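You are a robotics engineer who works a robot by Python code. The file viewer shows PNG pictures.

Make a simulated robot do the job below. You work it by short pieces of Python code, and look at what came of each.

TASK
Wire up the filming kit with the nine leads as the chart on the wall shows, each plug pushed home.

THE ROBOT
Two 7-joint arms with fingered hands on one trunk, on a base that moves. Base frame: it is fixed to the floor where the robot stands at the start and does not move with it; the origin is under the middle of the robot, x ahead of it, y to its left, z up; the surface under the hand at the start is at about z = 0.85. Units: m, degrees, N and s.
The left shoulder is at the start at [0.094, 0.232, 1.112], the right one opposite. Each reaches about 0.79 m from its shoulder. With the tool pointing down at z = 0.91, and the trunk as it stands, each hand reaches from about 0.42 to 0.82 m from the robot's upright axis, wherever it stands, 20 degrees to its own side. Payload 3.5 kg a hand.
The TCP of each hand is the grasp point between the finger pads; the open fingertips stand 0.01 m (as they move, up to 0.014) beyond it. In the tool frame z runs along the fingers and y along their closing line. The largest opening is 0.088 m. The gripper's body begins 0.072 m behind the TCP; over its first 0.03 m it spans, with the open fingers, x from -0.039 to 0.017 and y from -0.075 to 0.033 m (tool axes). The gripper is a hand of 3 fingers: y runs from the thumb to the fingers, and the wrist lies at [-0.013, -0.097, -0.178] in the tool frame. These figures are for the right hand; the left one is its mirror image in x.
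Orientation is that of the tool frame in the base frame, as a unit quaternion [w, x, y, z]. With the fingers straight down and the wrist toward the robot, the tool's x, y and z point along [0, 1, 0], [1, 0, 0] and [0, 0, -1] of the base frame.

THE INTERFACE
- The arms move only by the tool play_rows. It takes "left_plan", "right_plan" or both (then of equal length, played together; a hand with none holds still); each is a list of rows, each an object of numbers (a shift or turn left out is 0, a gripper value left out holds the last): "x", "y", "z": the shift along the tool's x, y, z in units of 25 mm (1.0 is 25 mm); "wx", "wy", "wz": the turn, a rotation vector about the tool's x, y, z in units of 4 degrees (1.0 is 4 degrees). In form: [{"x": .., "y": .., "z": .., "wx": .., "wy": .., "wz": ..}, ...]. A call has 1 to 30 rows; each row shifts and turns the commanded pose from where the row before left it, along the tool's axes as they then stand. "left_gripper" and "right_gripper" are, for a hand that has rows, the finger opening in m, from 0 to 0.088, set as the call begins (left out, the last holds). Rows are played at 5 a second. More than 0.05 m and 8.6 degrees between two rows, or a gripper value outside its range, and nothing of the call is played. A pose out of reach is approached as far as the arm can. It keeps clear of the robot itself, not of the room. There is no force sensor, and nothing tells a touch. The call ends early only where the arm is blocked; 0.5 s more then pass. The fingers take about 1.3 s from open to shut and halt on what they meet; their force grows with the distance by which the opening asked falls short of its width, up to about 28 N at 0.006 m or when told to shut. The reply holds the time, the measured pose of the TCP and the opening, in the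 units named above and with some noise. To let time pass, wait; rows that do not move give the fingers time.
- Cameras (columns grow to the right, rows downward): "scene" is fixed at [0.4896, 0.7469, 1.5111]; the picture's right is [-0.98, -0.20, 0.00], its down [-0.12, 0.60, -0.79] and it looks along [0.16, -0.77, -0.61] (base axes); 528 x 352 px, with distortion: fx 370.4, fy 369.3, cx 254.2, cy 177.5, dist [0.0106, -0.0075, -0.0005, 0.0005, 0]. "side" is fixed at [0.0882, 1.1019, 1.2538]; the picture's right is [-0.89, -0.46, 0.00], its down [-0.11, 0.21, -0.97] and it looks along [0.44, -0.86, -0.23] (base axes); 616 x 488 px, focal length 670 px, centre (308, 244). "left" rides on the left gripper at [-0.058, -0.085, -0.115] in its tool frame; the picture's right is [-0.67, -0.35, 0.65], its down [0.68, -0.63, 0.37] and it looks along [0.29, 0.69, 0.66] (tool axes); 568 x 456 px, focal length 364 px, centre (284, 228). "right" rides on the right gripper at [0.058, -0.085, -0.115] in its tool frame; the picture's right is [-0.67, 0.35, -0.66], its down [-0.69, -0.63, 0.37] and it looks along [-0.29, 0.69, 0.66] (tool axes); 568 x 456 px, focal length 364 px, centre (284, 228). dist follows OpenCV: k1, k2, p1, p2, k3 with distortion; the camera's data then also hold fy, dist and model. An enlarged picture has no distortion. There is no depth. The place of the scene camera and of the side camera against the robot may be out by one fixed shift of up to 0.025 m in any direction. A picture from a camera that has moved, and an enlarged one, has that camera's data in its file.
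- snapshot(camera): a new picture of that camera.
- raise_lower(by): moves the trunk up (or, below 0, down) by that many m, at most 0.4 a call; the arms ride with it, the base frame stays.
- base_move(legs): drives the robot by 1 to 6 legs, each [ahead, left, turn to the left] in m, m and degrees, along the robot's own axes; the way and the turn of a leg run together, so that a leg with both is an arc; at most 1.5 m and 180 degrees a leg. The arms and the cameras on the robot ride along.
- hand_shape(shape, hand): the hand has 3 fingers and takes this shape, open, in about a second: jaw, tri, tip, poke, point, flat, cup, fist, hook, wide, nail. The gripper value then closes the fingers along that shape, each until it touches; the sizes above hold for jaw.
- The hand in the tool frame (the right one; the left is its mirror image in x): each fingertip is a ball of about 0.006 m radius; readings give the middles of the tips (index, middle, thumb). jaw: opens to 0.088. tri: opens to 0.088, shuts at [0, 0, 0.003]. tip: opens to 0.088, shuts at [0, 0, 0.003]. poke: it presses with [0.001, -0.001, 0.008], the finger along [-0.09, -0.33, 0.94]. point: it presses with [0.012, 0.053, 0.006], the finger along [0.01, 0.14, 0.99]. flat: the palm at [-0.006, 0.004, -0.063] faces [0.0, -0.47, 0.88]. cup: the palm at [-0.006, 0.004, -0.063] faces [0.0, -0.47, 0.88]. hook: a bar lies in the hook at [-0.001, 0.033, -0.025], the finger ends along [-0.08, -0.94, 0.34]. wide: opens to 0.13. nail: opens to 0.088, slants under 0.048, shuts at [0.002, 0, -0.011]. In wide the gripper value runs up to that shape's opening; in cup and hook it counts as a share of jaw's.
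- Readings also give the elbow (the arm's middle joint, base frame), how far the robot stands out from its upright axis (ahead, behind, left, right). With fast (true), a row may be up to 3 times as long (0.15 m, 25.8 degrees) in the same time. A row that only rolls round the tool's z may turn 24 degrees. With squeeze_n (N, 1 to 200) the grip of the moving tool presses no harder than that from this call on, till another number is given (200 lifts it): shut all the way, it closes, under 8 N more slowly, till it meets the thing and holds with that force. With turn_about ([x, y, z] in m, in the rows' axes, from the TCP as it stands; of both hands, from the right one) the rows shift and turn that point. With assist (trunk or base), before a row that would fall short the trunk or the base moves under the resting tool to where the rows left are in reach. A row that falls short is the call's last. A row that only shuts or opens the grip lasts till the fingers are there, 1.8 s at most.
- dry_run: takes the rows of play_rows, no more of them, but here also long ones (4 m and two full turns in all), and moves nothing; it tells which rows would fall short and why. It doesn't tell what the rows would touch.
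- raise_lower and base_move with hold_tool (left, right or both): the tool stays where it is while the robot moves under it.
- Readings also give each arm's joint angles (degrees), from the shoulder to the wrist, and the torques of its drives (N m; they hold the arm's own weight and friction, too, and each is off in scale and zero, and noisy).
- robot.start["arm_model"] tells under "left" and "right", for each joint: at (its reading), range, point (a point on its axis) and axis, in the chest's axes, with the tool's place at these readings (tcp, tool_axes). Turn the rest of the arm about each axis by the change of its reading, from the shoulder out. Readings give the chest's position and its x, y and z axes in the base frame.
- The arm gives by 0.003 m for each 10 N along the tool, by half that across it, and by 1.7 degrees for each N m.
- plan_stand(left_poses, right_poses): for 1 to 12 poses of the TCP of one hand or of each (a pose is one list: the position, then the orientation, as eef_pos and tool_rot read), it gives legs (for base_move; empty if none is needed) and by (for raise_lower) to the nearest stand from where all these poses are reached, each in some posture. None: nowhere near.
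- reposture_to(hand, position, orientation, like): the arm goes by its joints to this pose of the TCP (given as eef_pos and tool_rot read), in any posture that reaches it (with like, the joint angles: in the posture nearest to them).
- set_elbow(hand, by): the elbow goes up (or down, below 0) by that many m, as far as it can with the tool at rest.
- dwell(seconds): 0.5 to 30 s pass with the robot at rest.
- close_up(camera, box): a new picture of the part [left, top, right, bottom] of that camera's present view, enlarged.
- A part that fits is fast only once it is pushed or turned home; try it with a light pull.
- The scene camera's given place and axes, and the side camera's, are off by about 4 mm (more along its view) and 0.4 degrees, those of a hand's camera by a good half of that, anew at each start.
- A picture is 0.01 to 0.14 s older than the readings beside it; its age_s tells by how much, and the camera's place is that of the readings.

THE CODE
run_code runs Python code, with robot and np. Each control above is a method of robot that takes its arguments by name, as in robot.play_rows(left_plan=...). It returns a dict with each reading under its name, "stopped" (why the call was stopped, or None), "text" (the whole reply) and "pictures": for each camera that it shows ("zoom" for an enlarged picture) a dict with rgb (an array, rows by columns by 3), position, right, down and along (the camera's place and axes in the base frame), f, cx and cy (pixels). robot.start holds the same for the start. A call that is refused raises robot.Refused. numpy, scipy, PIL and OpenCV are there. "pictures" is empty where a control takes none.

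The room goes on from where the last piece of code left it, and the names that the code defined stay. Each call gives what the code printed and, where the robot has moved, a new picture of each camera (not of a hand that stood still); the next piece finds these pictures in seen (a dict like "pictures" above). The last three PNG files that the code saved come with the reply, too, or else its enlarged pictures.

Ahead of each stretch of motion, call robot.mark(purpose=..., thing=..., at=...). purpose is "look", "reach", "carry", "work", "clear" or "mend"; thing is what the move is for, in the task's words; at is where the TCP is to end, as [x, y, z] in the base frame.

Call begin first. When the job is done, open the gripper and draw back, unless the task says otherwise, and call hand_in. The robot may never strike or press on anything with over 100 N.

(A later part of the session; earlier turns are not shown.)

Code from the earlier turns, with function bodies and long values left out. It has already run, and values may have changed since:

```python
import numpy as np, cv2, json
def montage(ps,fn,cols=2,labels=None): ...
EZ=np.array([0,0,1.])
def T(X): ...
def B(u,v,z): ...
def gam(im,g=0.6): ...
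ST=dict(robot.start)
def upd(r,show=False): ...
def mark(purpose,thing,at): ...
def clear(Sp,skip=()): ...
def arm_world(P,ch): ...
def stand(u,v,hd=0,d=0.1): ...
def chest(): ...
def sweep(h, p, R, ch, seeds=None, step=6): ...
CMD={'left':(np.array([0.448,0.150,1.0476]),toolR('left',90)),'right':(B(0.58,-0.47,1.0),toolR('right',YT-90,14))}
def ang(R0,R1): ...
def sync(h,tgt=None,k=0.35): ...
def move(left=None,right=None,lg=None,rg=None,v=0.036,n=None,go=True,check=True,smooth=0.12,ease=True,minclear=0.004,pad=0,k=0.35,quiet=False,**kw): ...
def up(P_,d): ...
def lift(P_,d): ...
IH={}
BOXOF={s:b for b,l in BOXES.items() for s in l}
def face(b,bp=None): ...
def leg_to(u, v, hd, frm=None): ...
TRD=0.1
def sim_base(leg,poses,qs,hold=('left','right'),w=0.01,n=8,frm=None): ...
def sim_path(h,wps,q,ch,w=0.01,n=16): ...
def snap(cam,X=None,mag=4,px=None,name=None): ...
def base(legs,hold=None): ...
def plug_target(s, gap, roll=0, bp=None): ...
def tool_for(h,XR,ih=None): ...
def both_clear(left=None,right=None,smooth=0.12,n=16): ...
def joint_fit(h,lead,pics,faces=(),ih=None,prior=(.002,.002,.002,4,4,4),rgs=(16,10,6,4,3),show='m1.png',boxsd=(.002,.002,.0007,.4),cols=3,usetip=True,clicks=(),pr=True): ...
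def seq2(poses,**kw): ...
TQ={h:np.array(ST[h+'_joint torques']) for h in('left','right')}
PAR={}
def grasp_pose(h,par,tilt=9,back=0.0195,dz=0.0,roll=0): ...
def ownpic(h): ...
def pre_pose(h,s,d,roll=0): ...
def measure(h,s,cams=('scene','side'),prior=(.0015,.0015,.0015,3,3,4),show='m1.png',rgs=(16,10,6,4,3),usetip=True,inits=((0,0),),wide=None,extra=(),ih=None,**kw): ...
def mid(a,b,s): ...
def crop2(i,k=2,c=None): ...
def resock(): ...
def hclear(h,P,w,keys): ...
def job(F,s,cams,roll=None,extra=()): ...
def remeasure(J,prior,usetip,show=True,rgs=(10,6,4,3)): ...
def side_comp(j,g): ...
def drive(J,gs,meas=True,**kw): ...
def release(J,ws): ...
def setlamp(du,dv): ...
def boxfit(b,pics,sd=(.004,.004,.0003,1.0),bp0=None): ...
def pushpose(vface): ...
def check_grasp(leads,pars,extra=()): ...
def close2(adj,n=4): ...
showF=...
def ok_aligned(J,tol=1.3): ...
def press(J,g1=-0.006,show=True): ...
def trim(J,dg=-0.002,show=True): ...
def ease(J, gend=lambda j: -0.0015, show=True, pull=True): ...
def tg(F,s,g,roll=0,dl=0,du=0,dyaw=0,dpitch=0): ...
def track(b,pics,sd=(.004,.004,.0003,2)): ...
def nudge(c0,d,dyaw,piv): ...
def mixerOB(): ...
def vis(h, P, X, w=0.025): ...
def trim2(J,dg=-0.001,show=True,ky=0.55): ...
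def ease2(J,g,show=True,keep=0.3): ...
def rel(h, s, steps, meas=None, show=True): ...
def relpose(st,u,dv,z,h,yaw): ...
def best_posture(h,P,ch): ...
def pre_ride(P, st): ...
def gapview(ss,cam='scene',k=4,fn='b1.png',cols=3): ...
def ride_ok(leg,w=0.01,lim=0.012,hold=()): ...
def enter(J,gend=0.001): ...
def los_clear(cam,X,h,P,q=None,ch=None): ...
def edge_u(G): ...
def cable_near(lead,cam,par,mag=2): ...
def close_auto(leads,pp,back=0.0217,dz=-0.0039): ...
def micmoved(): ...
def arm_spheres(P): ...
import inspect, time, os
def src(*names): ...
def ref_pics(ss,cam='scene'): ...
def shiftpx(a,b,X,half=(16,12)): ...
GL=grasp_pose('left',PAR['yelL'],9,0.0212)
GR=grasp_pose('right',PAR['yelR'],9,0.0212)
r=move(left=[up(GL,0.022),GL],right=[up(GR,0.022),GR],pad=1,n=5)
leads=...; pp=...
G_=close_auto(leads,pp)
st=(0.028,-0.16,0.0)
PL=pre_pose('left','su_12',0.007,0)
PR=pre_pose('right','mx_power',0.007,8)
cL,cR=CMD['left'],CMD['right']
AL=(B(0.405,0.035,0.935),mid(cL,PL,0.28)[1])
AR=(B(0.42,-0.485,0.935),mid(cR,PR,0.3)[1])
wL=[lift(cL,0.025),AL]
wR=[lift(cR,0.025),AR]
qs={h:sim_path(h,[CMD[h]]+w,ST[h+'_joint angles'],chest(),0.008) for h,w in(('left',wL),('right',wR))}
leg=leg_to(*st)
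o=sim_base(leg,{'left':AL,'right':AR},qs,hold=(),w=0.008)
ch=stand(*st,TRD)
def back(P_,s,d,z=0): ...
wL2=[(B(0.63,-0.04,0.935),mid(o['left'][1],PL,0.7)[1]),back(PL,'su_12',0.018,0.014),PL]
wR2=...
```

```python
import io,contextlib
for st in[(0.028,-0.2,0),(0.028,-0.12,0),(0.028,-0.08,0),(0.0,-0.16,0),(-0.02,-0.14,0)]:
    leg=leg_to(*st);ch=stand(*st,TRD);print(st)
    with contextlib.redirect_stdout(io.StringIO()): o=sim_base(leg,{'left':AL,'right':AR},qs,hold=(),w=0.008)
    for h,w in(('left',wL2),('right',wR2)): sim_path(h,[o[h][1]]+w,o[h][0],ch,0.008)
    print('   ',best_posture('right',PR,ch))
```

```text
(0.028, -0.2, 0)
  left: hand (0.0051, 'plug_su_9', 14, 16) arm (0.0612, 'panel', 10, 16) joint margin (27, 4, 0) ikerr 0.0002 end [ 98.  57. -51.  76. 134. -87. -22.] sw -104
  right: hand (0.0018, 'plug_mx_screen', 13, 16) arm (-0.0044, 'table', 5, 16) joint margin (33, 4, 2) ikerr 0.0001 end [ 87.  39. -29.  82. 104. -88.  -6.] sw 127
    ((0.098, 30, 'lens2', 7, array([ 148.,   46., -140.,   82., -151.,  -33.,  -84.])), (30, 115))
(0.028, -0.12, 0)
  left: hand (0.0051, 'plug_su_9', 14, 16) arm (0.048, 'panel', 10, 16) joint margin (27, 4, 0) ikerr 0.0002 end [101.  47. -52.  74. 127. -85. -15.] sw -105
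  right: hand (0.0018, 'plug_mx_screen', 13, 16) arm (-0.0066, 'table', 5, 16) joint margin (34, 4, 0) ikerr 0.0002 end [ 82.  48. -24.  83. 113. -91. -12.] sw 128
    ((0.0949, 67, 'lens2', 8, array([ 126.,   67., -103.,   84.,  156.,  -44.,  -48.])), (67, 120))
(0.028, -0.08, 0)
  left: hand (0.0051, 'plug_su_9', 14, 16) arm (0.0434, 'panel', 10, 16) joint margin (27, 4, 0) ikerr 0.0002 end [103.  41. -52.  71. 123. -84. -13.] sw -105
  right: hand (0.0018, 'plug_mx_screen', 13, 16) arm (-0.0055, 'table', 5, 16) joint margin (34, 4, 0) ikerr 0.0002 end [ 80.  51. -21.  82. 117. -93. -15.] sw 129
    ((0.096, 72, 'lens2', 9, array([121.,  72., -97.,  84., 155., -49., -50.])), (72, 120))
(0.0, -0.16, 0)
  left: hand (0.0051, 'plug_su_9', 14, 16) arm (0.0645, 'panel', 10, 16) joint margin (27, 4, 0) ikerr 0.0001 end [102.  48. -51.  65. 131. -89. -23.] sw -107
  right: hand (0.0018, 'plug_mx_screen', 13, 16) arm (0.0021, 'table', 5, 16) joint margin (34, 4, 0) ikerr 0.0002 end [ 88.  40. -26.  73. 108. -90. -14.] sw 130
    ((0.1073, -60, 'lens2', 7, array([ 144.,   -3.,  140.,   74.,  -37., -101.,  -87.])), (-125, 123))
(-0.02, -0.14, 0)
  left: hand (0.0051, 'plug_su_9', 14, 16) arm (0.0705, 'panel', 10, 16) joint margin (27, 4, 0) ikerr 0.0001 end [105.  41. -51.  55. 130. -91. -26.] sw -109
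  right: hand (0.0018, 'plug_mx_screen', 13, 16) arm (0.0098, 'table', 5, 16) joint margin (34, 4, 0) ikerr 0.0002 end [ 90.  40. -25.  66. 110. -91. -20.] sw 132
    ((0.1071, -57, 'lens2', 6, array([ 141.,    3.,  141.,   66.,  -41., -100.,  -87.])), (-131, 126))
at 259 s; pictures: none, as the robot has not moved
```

```python
st=(0.015,-0.145,0.0)
mark('carry','yellow lead plugs to SUPPLY 12V and MIXER POWER',PR[0])
r=move(left=wL,right=wR,v=0.03)
if r:
    leg=leg_to(*st)
    if ride_ok(leg,0.008): base([leg])
ch=chest();q=np.array(ST['right_joint angles'])
for s,qq,P in sweep('right',*CMD['right'],ch,seeds=[q]):
    if 60<s<112: 
        print(round(s),T(ch[1]@P[3]+ch[0]).round(3) if False else '',clear(arm_world(P,ch)),T(arm_world(P,ch)[5,:3]).round(3));sim_path('right',[CMD['right']]+wR2,qq,ch,0.008)
```

```text
left: hand (0.2011, 'lamp', 6, 3) arm (0.1477, 'table', 12, 0) joint margin (14, 4, 0) ikerr 0.0002 end [108.  84. -62. 117. 106. -89.  65.] sw -88
right: hand (0.1092, 'mic', 6, 0) arm (0.0253, 'sidewall', 5, 0) joint margin (31, 4, 0) ikerr 0.0001 end [ 70.  86. -20. 111. 108. -91.  43.] sw 108
8 rows; ['every row is in reach']
left at [0.4051 0.0334 0.9361] err mm [ 0.1 -1.6  1.1] deg 0.13 w 0.0043 q [108.1, 84.0, -61.5, 118.0, 106.4, -89.3, 65.6] elbow [0.1473 0.2908 1.0621]
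right at [ 0.4199 -0.4857  0.9362] err mm [-0.1 -0.7  1.2] deg 0.28 w 0.0067 q [69.5, 87.3, -19.7, 111.8, 107.8, -90.5, 43.1] elbow [ 0.1083 -0.6884  0.9966]
 base: left hand (0.0986, 'plug_mon_video', 2) arm (0.1105, 'table', 1) margin (27, 4) ikerr 0.0001 [108.  83. -62. 117. 106. -89.  66.] sw -89 end [0.5876 0.062  0.9354]
 base: right hand (0.0887, 'plug_cam_power', 2) arm (0.0473, 'sidewall', 5) margin (34, 4) ikerr 0.0001 [ 69.  87. -20. 110. 108. -90.  42.] sw 107 end [ 0.6007 -0.4578  0.9354]

stand [ 0.0157 -0.1504 -0.2   ] stands out [0.627, 0.255, 0.535, 0.578]
74  (0.0945, 'sidewall', 5) [ 0.243 -0.633  1.131]
  right: hand (0.0018, 'plug_mx_screen', 13, 16) arm (0.0943, 'lens2', 12, 16) joint margin (4, 1, 0) ikerr 0.0001 end [124.  61. -99.  79. 153. -45. -45.] sw 67
76  (0.0908, 'sidewall', 5) [ 0.244 -0.637  1.122]
  right: hand (0.0018, 'plug_mx_screen', 13, 16) arm (0.0908, 'sidewall', 5, 0) joint margin (9, 1, 0) ikerr 0.0001 end [123.  61. -98.  79. 151. -45. -44.] sw 69
78  (0.0877, 'sidewall', 5) [ 0.246 -0.64   1.115]
  right: hand (0.0018, 'plug_mx_screen', 13, 16) arm (0.0877, 'sidewall', 5, 0) joint margin (14, 1, 0) ikerr 0.0001 end [121.  61. -95.  79. 149. -46. -42.] sw 70
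79  (0.0853, 'sidewall', 5) [ 0.247 -0.643  1.108]
  right: hand (0.0018, 'plug_mx_screen', 13, 16) arm (0.0853, 'sidewall', 5, 0) joint margin (17, 5, 15) ikerr 0.0001 end [120.  61. -92.  79. 147. -47. -40.] sw 72
81  (0.0832, 'sidewall', 5) [ 0.249 -0.645  1.102]
  right: hand (0.0018, 'plug_mx_screen', 13, 16) arm (0.0832, 'sidewall', 5, 0) joint margin (20, 5, 15) ikerr 0.0001 end [118.  61. -89.  79. 144. -49. -38.] sw 75
82  (0.0814, 'sidewall', 5) [ 0.25  -0.647  1.097]
  right: hand (0.0018, 'plug_mx_screen', 13, 16) arm (0.0814, 'sidewall', 5, 0) joint margin (22, 5, 16) ikerr 0.0001 end [116.  61. -86.  79. 142. -50. -36.] sw 77
83  (0.0798, 'sidewall', 5) [ 0.251 -0.648  1.091]
  right: hand (0.0018, 'plug_mx_screen', 13, 16) arm (0.0798, 'sidewall', 5, 0) joint margin (25, 5, 15) ikerr 0.0002 end [113.  61. -82.  79. 139. -52. -34.] sw 80
85  (0.0784, 'sidewall', 5) [ 0.253 -0.65   1.086]
  right: hand (0.0018, 'plug_mx_screen', 13, 16) arm (0.0784, 'sidewall', 5, 0) joint margin (28, 5, 15) ikerr 0.0002 end [111.  61. -77.  79. 136. -54. -32.] sw 83
86  (0.0771, 'sidewall', 5) [ 0.254 -0.651  1.081]
  right: hand (0.0018, 'plug_mx_screen', 13, 16) arm (0.0771, 'sidewall', 5, 0) joint margin (31, 4, 0) ikerr 0.0002 end [108.  60. -73.  79. 133. -57. -30.] sw 87
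87  (0.0759, 'sidewall', 5) [ 0.255 -0.652  1.076]
  right: hand (0.0018, 'plug_mx_screen', 13, 16) arm (0.0759, 'sidewall', 5, 0) joint margin (31, 4, 0) ikerr 0.0002 end [105.  59. -68.  79. 130. -59. -27.] sw 90
88  (0.0747, 'sidewall', 5) [ 0.257 -0.653  1.07 ]
  right: hand (0.0018, 'plug_mx_screen', 13, 16) arm (0.0747, 'sidewall', 5, 0) joint margin (31, 4, 0) ikerr 0.0002 end [102.  58. -63.  79. 128. -62. -25.] sw 94
89  (0.0736, 'sidewall', 5) [ 0.259 -0.654  1.065]
  right: hand (0.0018, 'plug_mx_screen', 13, 16) arm (0.0721, 'table', 2, 16) joint margin (31, 4, 0) ikerr 0.0002 end [100.  57. -58.  79. 125. -65. -23.] sw 98
91  (0.0726, 'sidewall', 5) [ 0.261 -0.655  1.058]
  right: hand (0.0018, 'plug_mx_screen', 13, 16) arm (0.0648, 'table', 5, 16) joint margin (32, 4, 0) ikerr 0.0002 end [ 97.  56. -53.  79. 122. -69. -21.] sw 103
92  (0.0717, 'sidewall', 5) [ 0.263 -0.656  1.051]
  right: hand (0.0018, 'plug_mx_screen', 13, 16) arm (0.0526, 'table', 5, 16) joint margin (32, 4, 0) ikerr 0.0002 end [ 95.  54. -48.  78. 120. -72. -19.] sw 107
94  (0.0708, 'sidewall', 5) [ 0.266 -0.657  1.043]
  right: hand (0.0018, 'plug_mx_screen', 13, 16) arm (0.0406, 'table', 5, 16) joint margin (32, 4, 0) ikerr 0.0001 end [ 92.  52. -43.  78. 117. -76. -18.] sw 112
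97  (0.0702, 'sidewall', 5) [ 0.269 -0.658  1.033]
  right: hand (0.0018, 'plug_mx_screen', 13, 16) arm (0.0292, 'table', 5, 16) joint margin (32, 4, 0) ikerr 0.0002 end [ 90.  50. -38.  78. 115. -79. -16.] sw 116
100  (0.07, 'sidewall', 5) [ 0.274 -0.658  1.022]
  right: hand (0.0018, 'plug_mx_screen', 13, 16) arm (0.0184, 'table', 5, 16) joint margin (33, 4, 0) ikerr 0.0002 end [ 89.  48. -34.  78. 113. -83. -15.] sw 120
103  (0.0705, 'sidewall', 5) [ 0.279 -0.658  1.009]
  right: hand (0.0018, 'plug_mx_screen', 13, 16) arm (0.0083, 'table', 5, 16) joint margin (33, 4, 0) ikerr 0.0002 end [ 87.  45. -30.  78. 111. -86. -14.] sw 124
107  (0.0721, 'sidewall', 5) [ 0.285 -0.656  0.993]
  right: hand (0.0018, 'plug_mx_screen', 13, 16) arm (-0.0013, 'table', 5, 16) joint margin (33, 4, 0) ikerr 0.0002 end [ 86.  43. -26.  78. 110. -90. -12.] sw 129
at 263 s; pictures: scene, right, left, side
```

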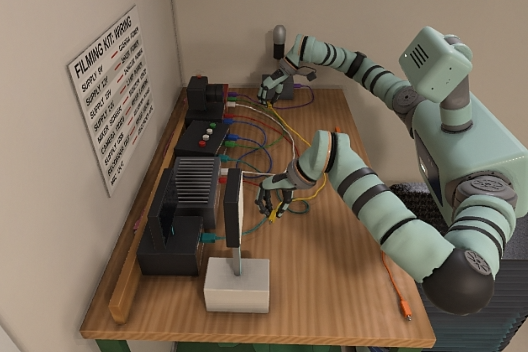

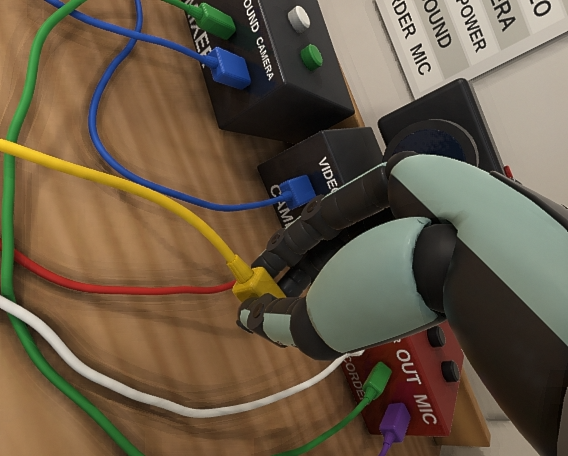

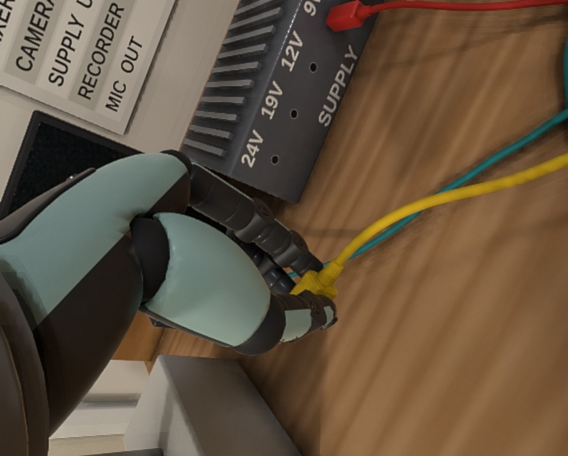

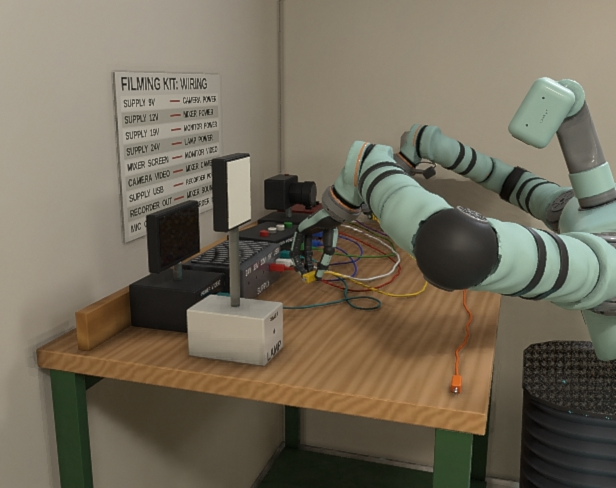

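```python
ims=[]
for h,cams in(('left',('scene','side','right')),('right',('scene','left'))):
    X=CMD[h][0];pics=[ownpic(h)]+[snap(c,X,6) for c in cams]
    G=joint_fit(h,'yellow',pics,prior=(.002,.002,.002,8,5,8),show=None);ims+=[G['ims'][0]]+[crop2(i,1.7) for i in G['ims'][1:]];print(ST[h+'_fingertips'],ST[h+'_width']);globals()['G'+h]=G
montage([cv2.resize(i,(426,342),interpolation=cv2.INTER_AREA) for i in ims],'b2.png',4)
```

```text
left left:40pts med0.54; scene:41pts med0.80; side:50pts med0.45
  in hand: front mm [23.4  4.4 -3.3] roll/pitch-down/yaw [-2.2 -4.5 11.3] maxprior 0.6 los 0.3 score 95
[[-0.005, 0.0077, 0.0039], [0.0087, 0.0082, 0.0033], [-0.0016, -0.012, 0.003]] 0.0047
right right:45pts med0.29; scene:16pts med0.28
  in hand: front mm [18.7  0.4 -4.8] roll/pitch-down/yaw [-0.9  4.5  1.4] maxprior 0.3 los -0.6 score 53
[[0.0057, 0.0095, 0.0028], [-0.0078, 0.0109, 0.0036], [0.0005, -0.0095, 0.003]] 0.0066
at 263 s; pictures: b2.png
```

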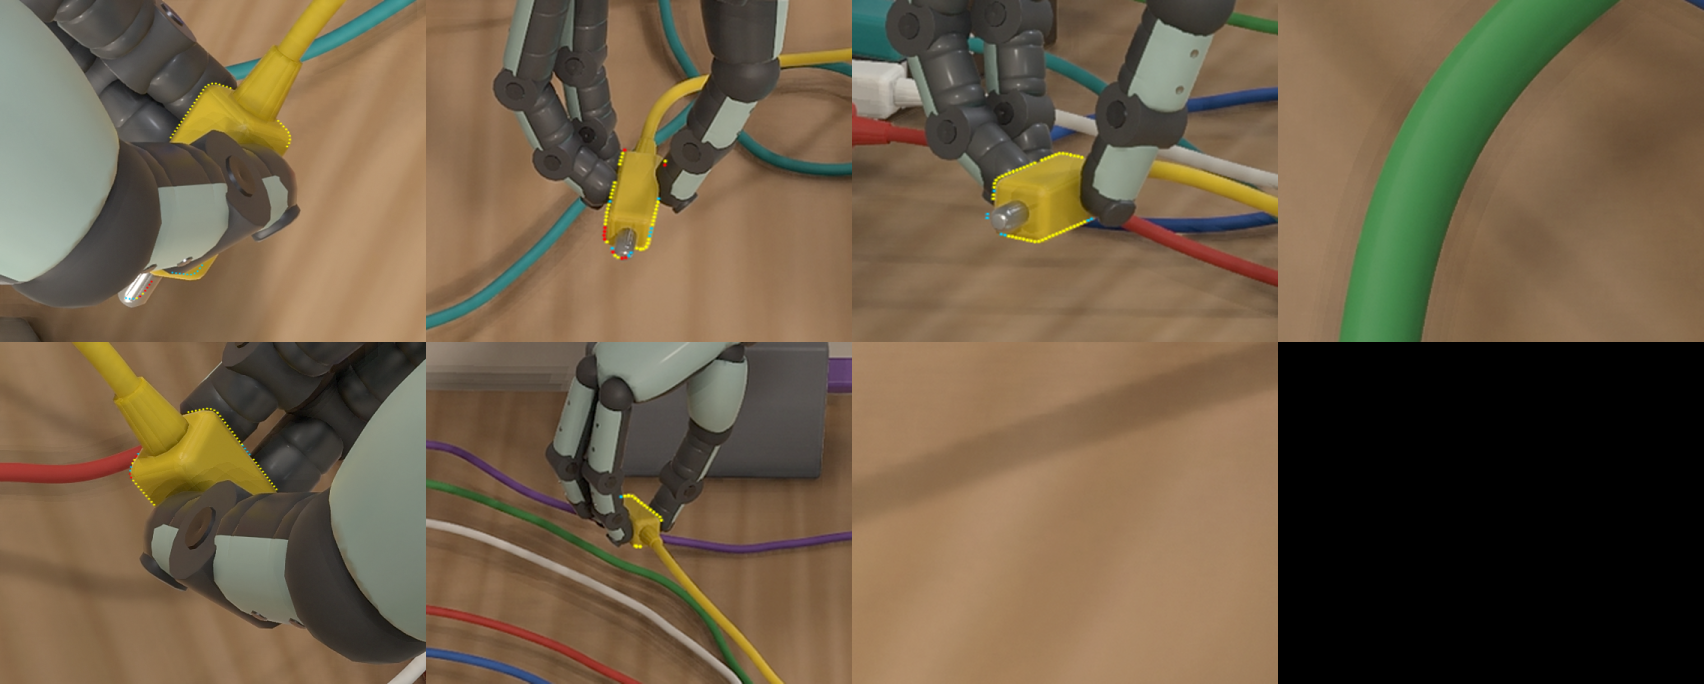

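```python
IH['left']=Gleft['ih'];IH['right']=Gright['ih']
PL=pre_pose('left','su_12',0.008,-3);PR=pre_pose('right','mx_power',0.007,8)
print(hclear('left',tool_for('left',plug_target('su_12',-0.003,-3)),0.008,['plug_su_9','supply','screen','panel']))
upd(robot.set_elbow(hand='right',by=0.065));sync('right',CMD['right'],0.7);print(ST['right_joint angles'],T(ST['right_elbow']))
wL2=[(B(0.63,-0.035,0.935),mid(CMD['left'],PL,0.7)[1]),back(PL,'su_12',0.018,0.014),PL]
wR2=[(B(0.63,-0.33,0.945),mid(CMD['right'],PR,0.6)[1]),back(PR,'mx_power',0.035,0.04),back(PR,'mx_power',0.013,0.012),PR]
print(both_clear(wL2,wR2))
r=move(left=wL2,right=wR2,pad=1,v=0.028,minclear=0.0)
if r:
    for h in CMD: TQ[h]=np.array(ST[h+'_joint torques'])
    FL=measure('left','su_12',cams=('scene','side','right'),extra=('mx',),show=None,prior=(.002,.002,.002,5,4,6),inits=((0,0),(3,0),(-3,0),(0,5),(0,-5)));showF(FL,'b1.png')
    FR=measure('right','mx_power',cams=('scene','side','left'),extra=('su',),show=None,inits=((0,0),(3,0),(-3,0),(0,4),(0,-4)));showF(FR,'b2.png')
```

```text
{'plug_su_9': 0.0062, 'supply': 0.006, 'screen': 0.0367, 'panel': 0.1061}
[94.8, 97.9, -55.1, 113.0, 108.2, -72.7, 38.0] [ 0.2582 -0.6563  1.0591]
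(0.1, 14)
left: hand (0.0067, 'plug_su_9', 2, 20) arm (0.0582, 'panel', 10, 16) joint margin (21, 5, 18) ikerr 0.0001 end [ 104.   41.  -51.   54.  142. -104.  -32.] sw -108
right: hand (0.0025, 'plug_mx_screen', 14, 20) arm (0.0638, 'table', 5, 20) joint margin (32, 4, 0) ikerr 0.0001 end [ 96.  53. -51.  77. 121. -72. -21.] sw 105
20 rows; ['every row is in reach']
left at [ 0.6815 -0.0714  0.8975] err mm [ 0.3 -2.4  1.4] deg 0.1 w 0.0051 q [104.1, 42.0, -49.6, 56.0, 141.7, -104.9, -29.8] elbow [0.4484 0.1595 0.9962]
right at [ 0.6972 -0.2425  0.8941] err mm [-0.4 -0.6 -0.2] deg 0.14 w 0.0082 q [96.6, 54.4, -50.7, 78.9, 120.5, -72.3, -19.6] elbow [ 0.4214 -0.5272  0.9791]
left left:36pts med0.60; scene:19pts med0.38; side:49pts med0.42; right:40pts med0.40; left/su:9f rms0.16; scene/su:4f rms0.17; side/su:7f rms0.21; right/su:4f rms0.25
  in hand: front mm [24.9  0.1 -2.7] roll/pitch-down/yaw [ 3.1 -1.3 -4. ] maxprior 0.9 los 0.3 score 112 [109, 108, 107, 104, 112]
  tip vs su_12: depth -6.50 left -7.52 up 0.71 mm | yaw -15.6 pitch-up -2.8 roll 1.8 | sd [0.1  0.18 0.09 0.42 0.26 1.02]
right right:51pts med0.29; side:10pts med0.36; left:13pts med0.35; right/mx:2f rms0.04; side/su:3f rms0.03; right/su:1f rms0.06
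  in hand: front mm [20.1 -0.3 -3.5] roll/pitch-down/yaw [-3.   2.6 -0.1] maxprior 0.6 los -0.1 score 64 [62, 61, 64, 62, 64]
  tip vs mx_power: depth -6.89 left -0.63 up 1.69 mm | yaw -1.9 pitch-up 1.8 roll 5.9 | sd [1.14 0.79 0.71 0.94 0.64 0.99]
at 269 s; pictures: scene, right, left, side, b1.png, b2.png
```

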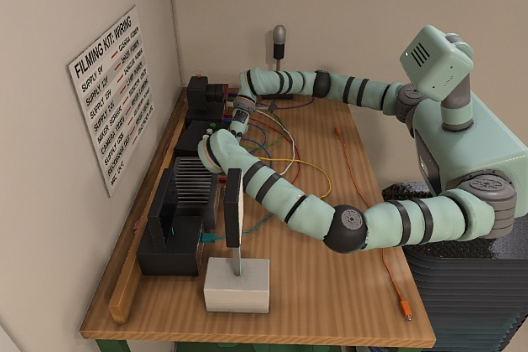

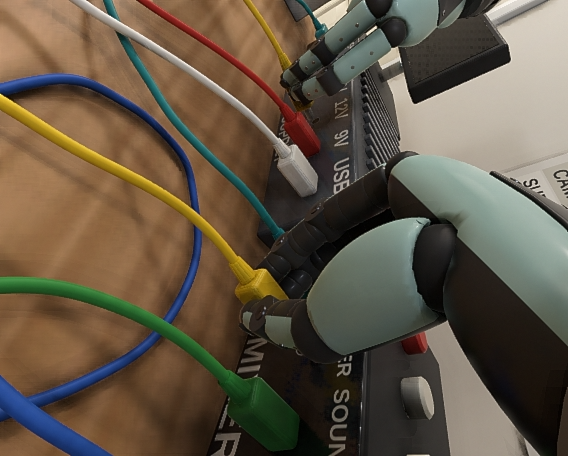

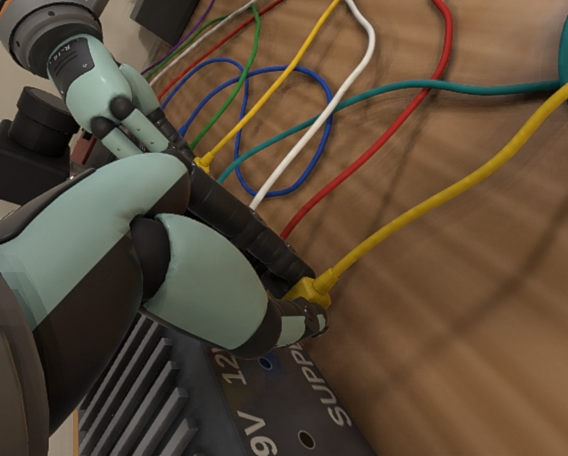

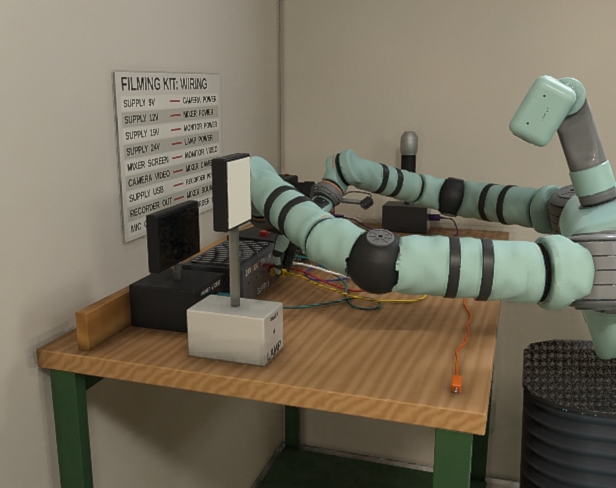

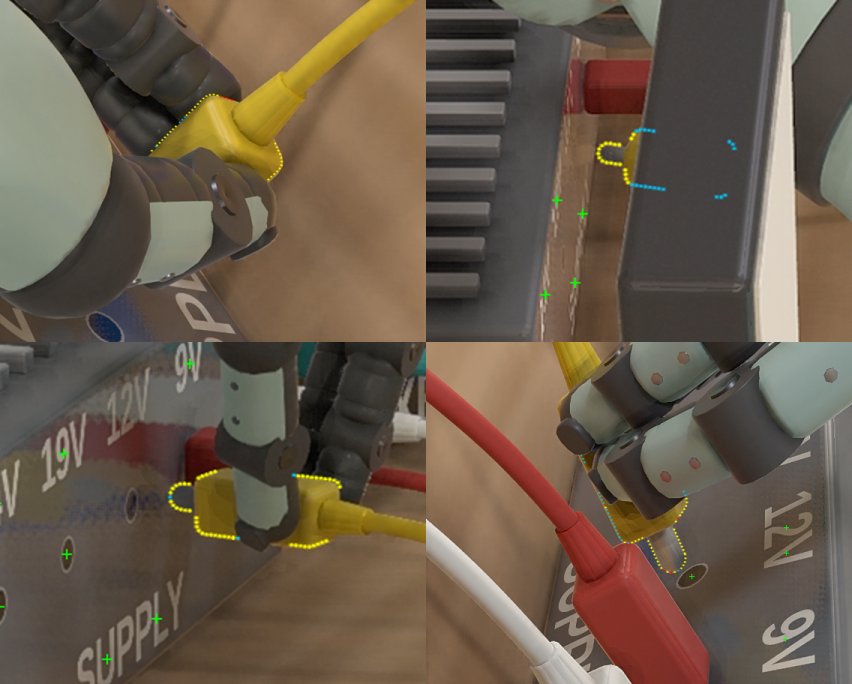

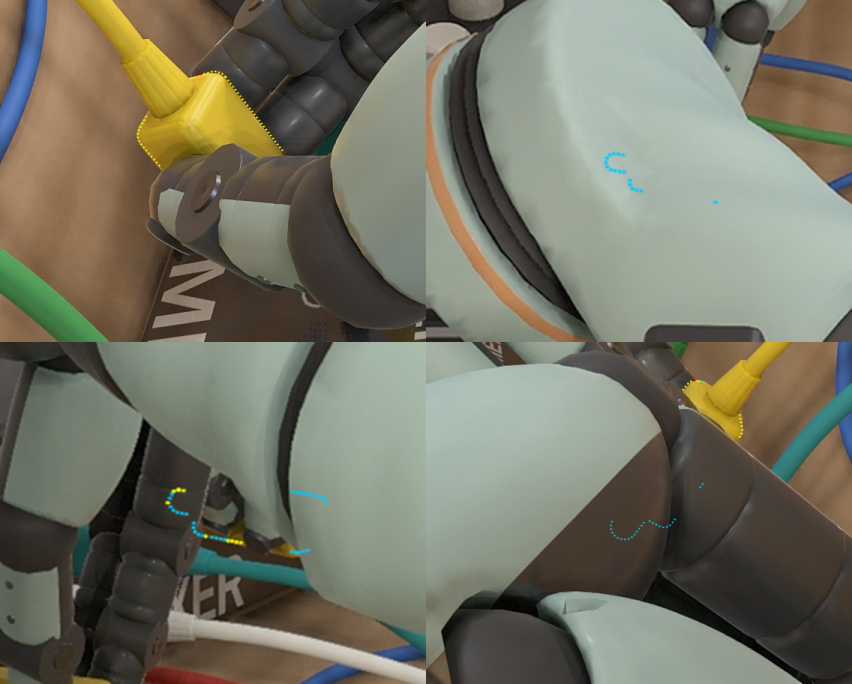

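```python
JL=[job(FL,'su_12',('scene','side','right'),roll=-2)]
j=JL[0];P_=tg(FL,'su_12',j['tl']+0.003,j['roll']);print(ang(P_[1],CMD['left'][1]),T(P_[0]-CMD['left'][0]),hclear('left',P_,0.006,['plug_su_9','supply','screen','panel']))
seq2({'left':[mid(CMD['left'],P_,s) for s in(0.2,0.55,0.87,1)]});TQ['left']=np.array(ST['left_joint torques'])
remeasure(JL,(.0015,.0015,.001,3,3,5),True,rgs=(16,10,6,4,3))
for j in JL: j['F']=j['G'];IH[j['h']]=j['G']['ih']
```

```text
16.343654249247866 [ 0.0026 -0.0014 -0.0023] {'plug_su_9': 0.0049, 'supply': 0.0194, 'screen': 0.0858, 'panel': 0.0882}
left reading minus command mm [1.2 1.4 0.1] deg 0.11 w 0.005 force [ 1.7 -0.9 -0.8]
left left:38pts med0.49; scene:26pts med0.36; side:56pts med0.40; right:27pts med0.46; left/su:7f rms0.17; scene/su:5f rms0.36; side/su:8f rms0.28; right/su:3f rms0.39
  in hand: front mm [24.4  2.6 -2.9] roll/pitch-down/yaw [ 1.7 -2.   2.7] maxprior 0.7 los -0.4 score 113 
  tip vs su_12: depth -4.08 left 4.87 up 0.04 mm | yaw 6.7 pitch-up 0.4 roll -3.5 | sd [0.09 0.22 0.12 0.45 0.23 0.87]
  box [ 0.7225 -0.0682  0.8913  1.79  ]
at 271 s; pictures: scene, left, side, b1.png
```

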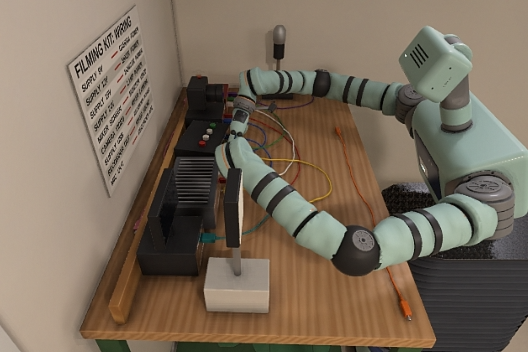

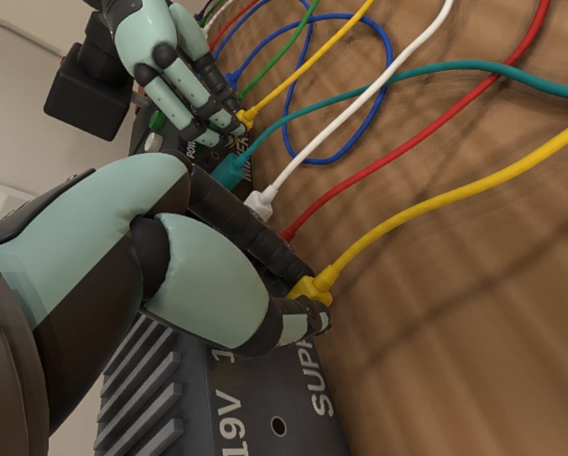

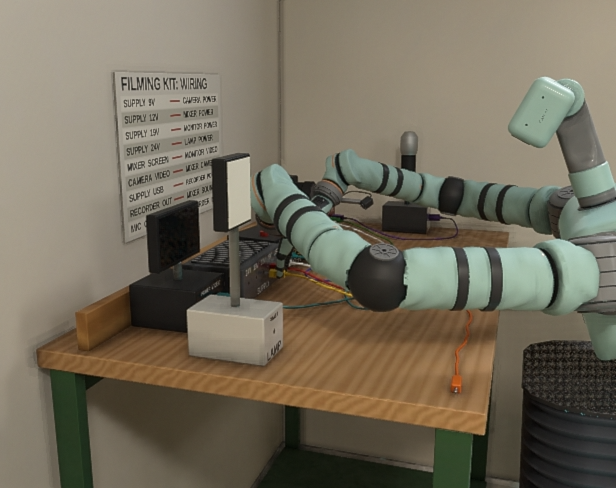

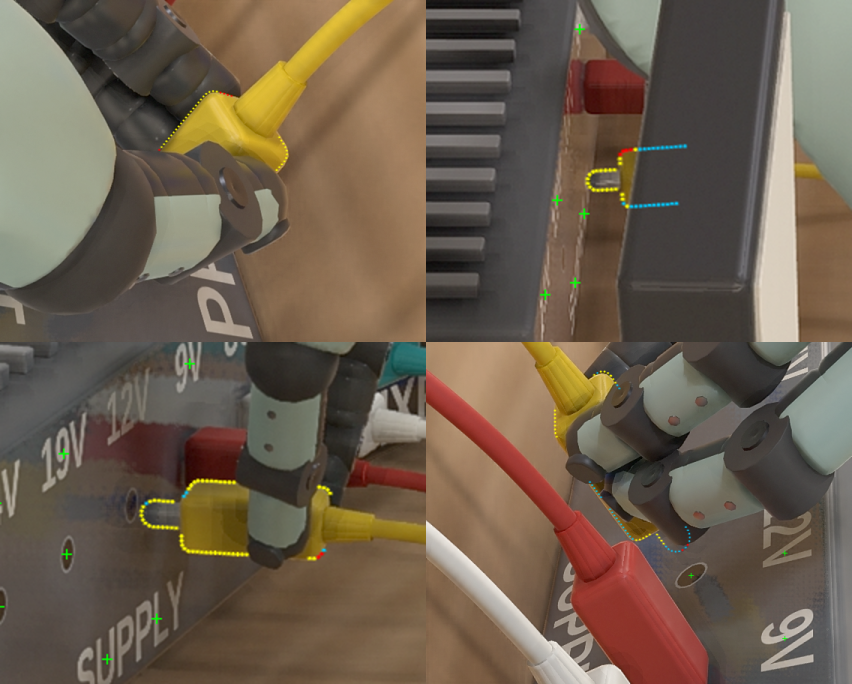

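```python
for k in range(3):
    remeasure(JL,(.0015,.0015,.001,3,3,5),True,rgs=(16,10,6,4,3),show=False)
    r=robot.snapshot(camera='left');print(r.get('time'),r['left_fingertips'] if 'left_fingertips' in r else list(r))
    time.sleep(0.5)
p=snap('right',CMD['left'][0],6);q=ownpic('left');s=snap('side',CMD['left'][0],6)
montage([gam(p['rgb']),gam(q['rgb']),cv2.resize(crop2(gam(s['rgb']),2.5),(568,456))],'b1.png',3)
```

```text
left left:33pts med0.48; scene:24pts med0.33; side:58pts med0.74; right:31pts med0.58; left/su:7f rms0.21; scene/su:5f rms0.34; side/su:8f rms0.21; right/su:3f rms0.34
  in hand: front mm [24.8  3.4 -2.3] roll/pitch-down/yaw [ 1.9 -3.9  5.2] maxprior 0.7 los -1.6 score 104 
  tip vs su_12: depth -4.15 left 6.32 up 1.00 mm | yaw 9.4 pitch-up 2.1 roll -3.4 | sd [0.1  0.2  0.11 0.41 0.23 0.92]
  box [ 0.7225 -0.0683  0.8912  1.7712]
None ['stopped', 'text', 'taken', 'pictures']
left left:34pts med0.51; scene:24pts med0.36; side:58pts med0.72; right:31pts med0.56; left/su:7f rms0.20; scene/su:5f rms0.35; side/su:8f rms0.21; right/su:3f rms0.33
  in hand: front mm [24.8  3.5 -2.2] roll/pitch-down/yaw [ 2.  -3.8  5.1] maxprior 0.6 los -1.4 score 106 
  tip vs su_12: depth -4.15 left 6.29 up 0.95 mm | yaw 9.3 pitch-up 2.0 roll -3.2 | sd [0.1  0.2  0.11 0.41 0.22 0.89]
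  box [ 0.7225 -0.0683  0.8912  1.7763]
None ['stopped', 'text', 'taken', 'pictures']
left left:33pts med0.51; scene:25pts med0.35; side:58pts med0.71; right:30pts med0.55; left/su:7f rms0.19; scene/su:5f rms0.35; side/su:8f rms0.21; right/su:3f rms0.33
  in hand: front mm [24.8  3.5 -2.2] roll/pitch-down/yaw [ 1.8 -3.9  5.1] maxprior 0.7 los -1.4 score 105 
  tip vs su_12: depth -4.13 left 6.34 up 1.00 mm | yaw 9.3 pitch-up 2.1 roll -3.5 | sd [0.1  0.19 0.11 0.41 0.22 0.94]
  box [ 0.7225 -0.0683  0.8912  1.7731]
None ['stopped', 'text', 'taken', 'pictures']
at 271 s; pictures: b1.png
```

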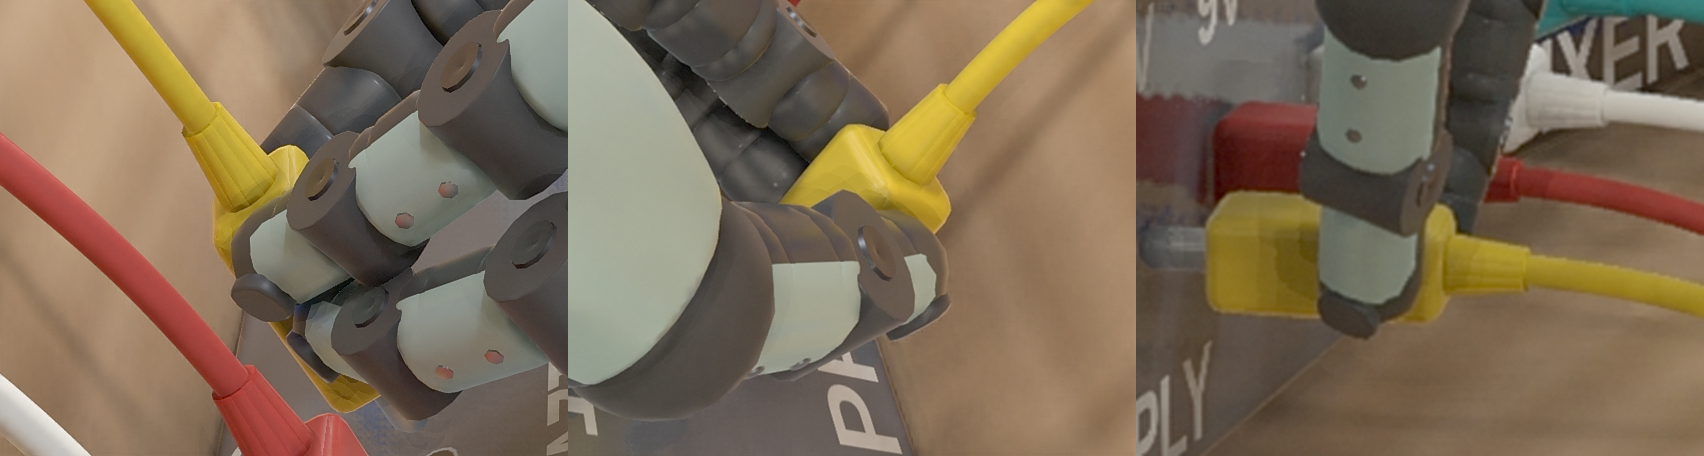

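```python
j=JL[0];j['F']=j['G'];IH['left']=j['G']['ih']
P_=tg(j['F'],'su_12',j['tl']+0.002,j['roll'],dyaw=1.5)
seq2({'left':[mid(CMD['left'],P_,s) for s in(0.3,0.75,1,1)]})
remeasure(JL,(.0015,.0015,.001,3,3,5),True,rgs=(16,10,6,4,3));print(ST['left_fingertips'])
```

```text
left reading minus command mm [ 0.1  0.4 -0.8] deg 0.27 w 0.0053 force [-1.   1.6  2. ]
left left:35pts med0.40; scene:26pts med0.65; side:56pts med0.49; right:25pts med0.98; left/su:6f rms0.13; scene/su:3f rms0.52; side/su:7f rms0.25; right/su:3f rms0.39
  in hand: front mm [24.5  1.5 -2.9] roll/pitch-down/yaw [ 1.5 -1.1 -0.1] maxprior 1.1 los 0.3 score 105 
  tip vs su_12: depth -2.45 left -3.21 up -2.32 mm | yaw -3.7 pitch-up -2.6 roll -2.6 | sd [0.12 0.21 0.1  0.51 0.26 1.08]
  box [ 0.7222 -0.0686  0.891   1.6877]
[[-0.0009, 0.0068, 0.0042], [0.0097, 0.0076, 0.003], [0.0012, -0.0115, 0.0014]]
at 272 s; pictures: scene, left, side, b1.png
```

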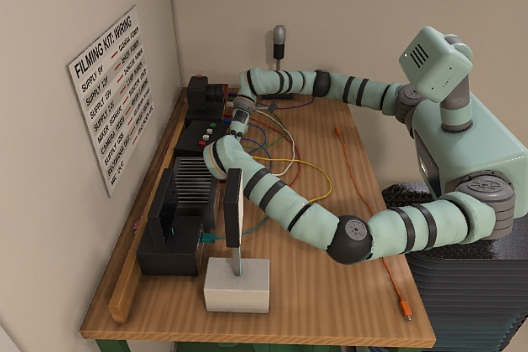

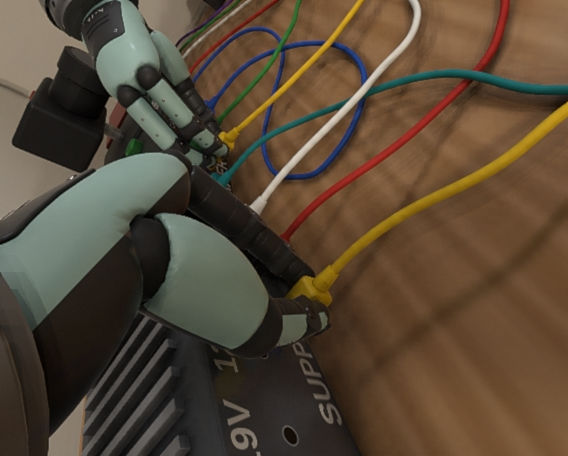

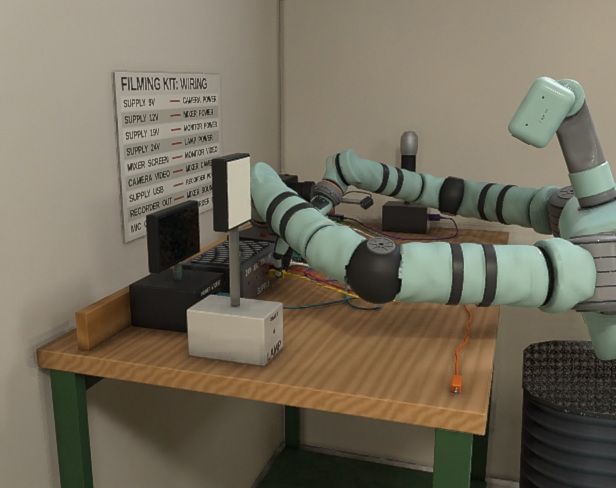

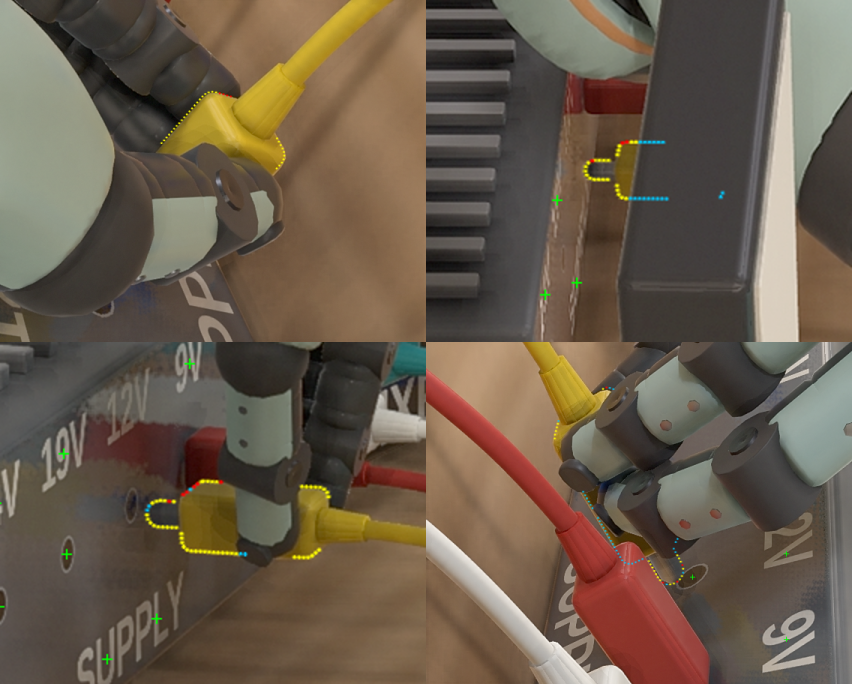

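```python
remeasure(JL,(.0015,.0015,.001,3,3,5),True,rgs=(16,10,6,4,3),show=False)
```

```text
left left:35pts med0.40; scene:26pts med0.68; side:56pts med0.42; right:24pts med0.85; left/su:6f rms0.13; scene/su:3f rms0.50; side/su:7f rms0.23; right/su:3f rms0.34
  in hand: front mm [24.5  1.4 -2.9] roll/pitch-down/yaw [ 1.3 -0.9 -0.4] maxprior 1.1 los 0.3 score 107 
  tip vs su_12: depth -2.51 left -3.31 up -2.34 mm | yaw -4.1 pitch-up -2.8 roll -2.9 | sd [0.13 0.21 0.1  0.54 0.28 1.08]
  box [ 0.7222 -0.0687  0.891   1.6896]
at 272 s; pictures: 1446_zoom.png, 1447_zoom.png, 1449_zoom.png
```

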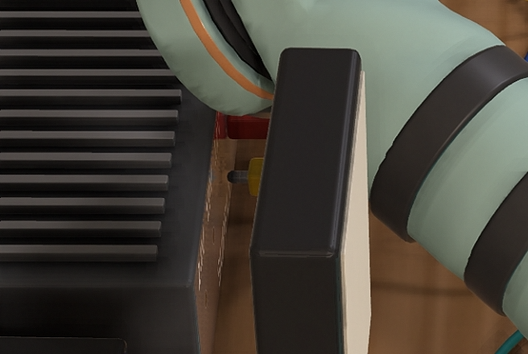

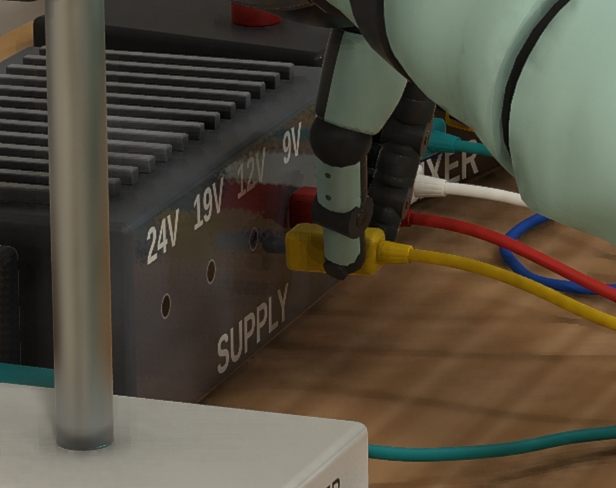

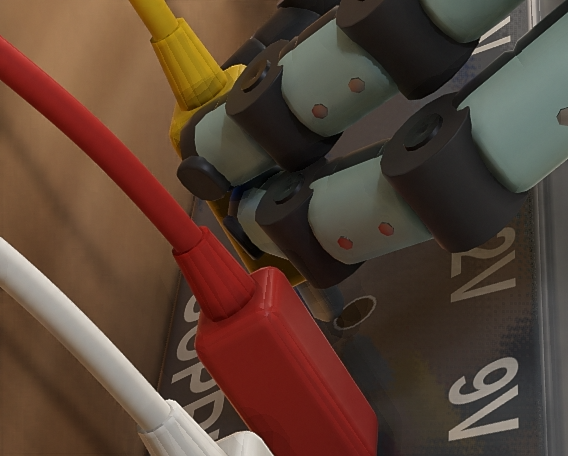

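```python
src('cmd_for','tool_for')
j=JL[0];ihA=j['F']['ih'];ihB=j['G']['ih'];ihm=mid(ihB,ihA,0.25)
G=dict(j['G']);G['ih']=ihm
P_=tg(G,'su_12',j['tl']+0.0015,j['roll']);P0=tg(j['G'],'su_12',j['tl']+0.0015,j['roll'])
print(T(P_[0]-CMD['left'][0])*1000,ang(P_[1],CMD['left'][1]),T(P0[0]-CMD['left'][0])*1000,ang(P0[1],CMD['left'][1]))
```

```text
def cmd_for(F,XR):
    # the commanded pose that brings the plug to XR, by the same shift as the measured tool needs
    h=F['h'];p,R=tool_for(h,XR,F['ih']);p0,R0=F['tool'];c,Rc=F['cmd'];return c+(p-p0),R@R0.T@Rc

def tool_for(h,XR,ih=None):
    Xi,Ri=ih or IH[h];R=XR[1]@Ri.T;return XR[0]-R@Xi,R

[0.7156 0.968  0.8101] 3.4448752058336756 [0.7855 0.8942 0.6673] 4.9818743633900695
at 272 s; pictures: none, as the robot has not moved
```

```python
seq2({'left':[mid(CMD['left'],P_,s) for s in(0.5,1,1)]});j['G']['ih']=ihm
remeasure(JL,(.0015,.0015,.001,3,3,5),True,rgs=(16,10,6,4,3),show=False);time.sleep(1)
remeasure(JL,(.001,.001,.001,2,2,3),True);print(ST['left_fingertips'])
```

```text
left reading minus command mm [-0.2 -1.6 -0.1] deg 0.07 w 0.0053 force [-0.8  1.6  1.4]
left left:34pts med0.40; scene:30pts med1.23; side:55pts med0.55; right:26pts med0.61; left/su:7f rms0.26; scene/su:4f rms0.44; side/su:7f rms0.32; right/su:3f rms0.45
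  in hand: front mm [24.7  1.6 -3. ] roll/pitch-down/yaw [ 1.7 -1.3  0.6] maxprior 1.2 los -0.2 score 104 
  tip vs su_12: depth -1.47 left -0.30 up 0.44 mm | yaw -0.4 pitch-up -0.3 roll -1.5 | sd [0.1  0.2  0.1  0.46 0.24 1.02]
  box [ 0.7224 -0.0689  0.8912  1.6935]
left left:34pts med0.40; scene:30pts med1.41; side:57pts med0.46; right:30pts med0.81; left/su:7f rms0.29; scene/su:4f rms0.43; side/su:7f rms0.27; right/su:3f rms0.42
  in hand: front mm [24.9  1.5 -3.2] roll/pitch-down/yaw [ 1.1 -1.7  1.1] maxprior 1.3 los -0.5 score 106 
  tip vs su_12: depth -1.40 left -0.26 up 0.47 mm | yaw 0.1 pitch-up 0.1 roll -2.1 | sd [0.1  0.2  0.09 0.43 0.21 0.95]
  box [ 0.7225 -0.0689  0.8911  1.7083]
[[-0.0009, 0.0068, 0.0042], [0.0097, 0.0076, 0.003], [0.0012, -0.0115, 0.0014]]
at 272 s; pictures: scene, side, b1.png
```

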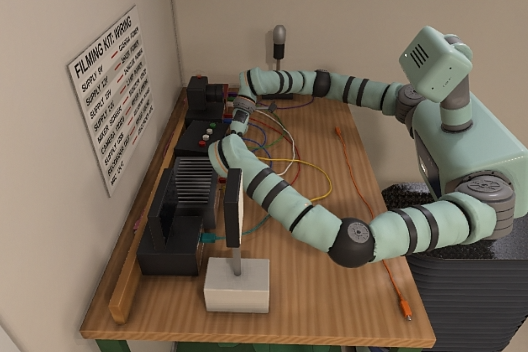

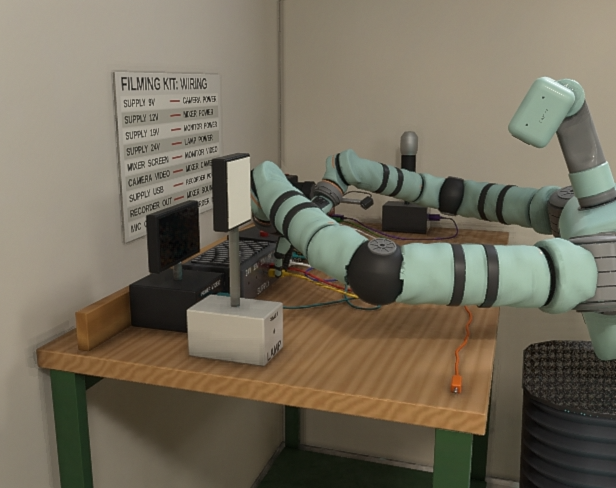

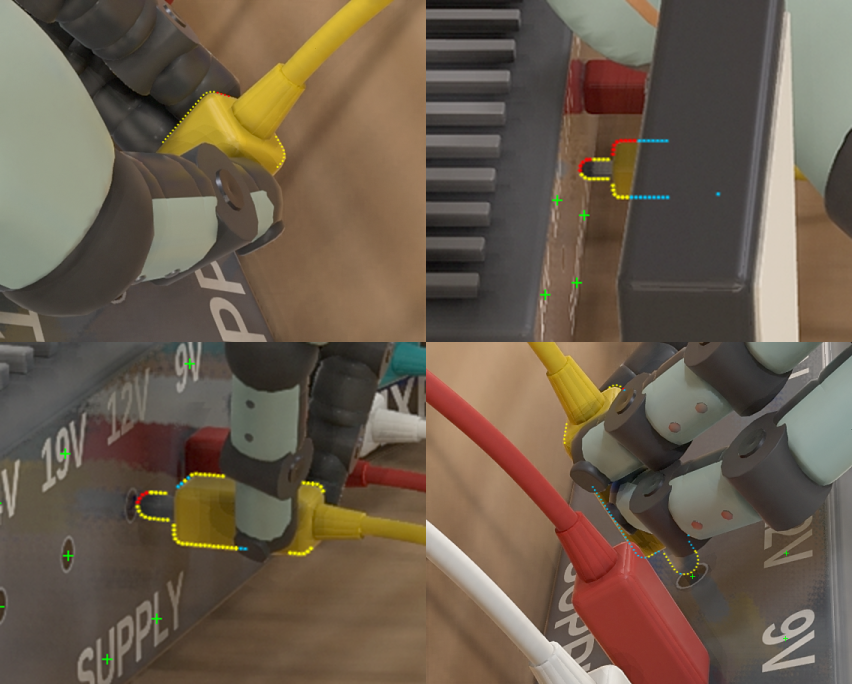

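```python
j=JL[0];j['F']=j['G'];IH['left']=j['G']['ih'];TQ['left']=np.array(ST['left_joint torques'])
enter(JL);print(ST['left_fingertips'])
```

```text
left reading minus command mm [-1.9  0.4  0.9] deg 0.08 w 0.0048 force [ 7.7  0.5 -0.4]
left left:38pts med0.43; scene:24pts med0.50; side:37pts med0.40; right:18pts med0.70; left/su:7f rms0.23; scene/su:4f rms0.40; side/su:7f rms0.21; right/su:1f rms0.07
  in hand: front mm [23.8  1.3 -3.8] roll/pitch-down/yaw [ 1.8 -1.   1.4] maxprior 0.8 los -0.3 score 88 
  tip vs su_12: depth 4.23 left -0.92 up 0.06 mm | yaw 0.1 pitch-up -0.7 roll -1.4 | sd [0.12 0.41 0.25 0.71 0.44 0.89]
  box [ 0.7225 -0.0684  0.8908  1.7288]
[[-0.0008, 0.0082, 0.0035], [0.0097, 0.0076, 0.003], [0.0008, -0.0125, 0.0034]]
at 273 s; pictures: scene, left, side, b1.png
```

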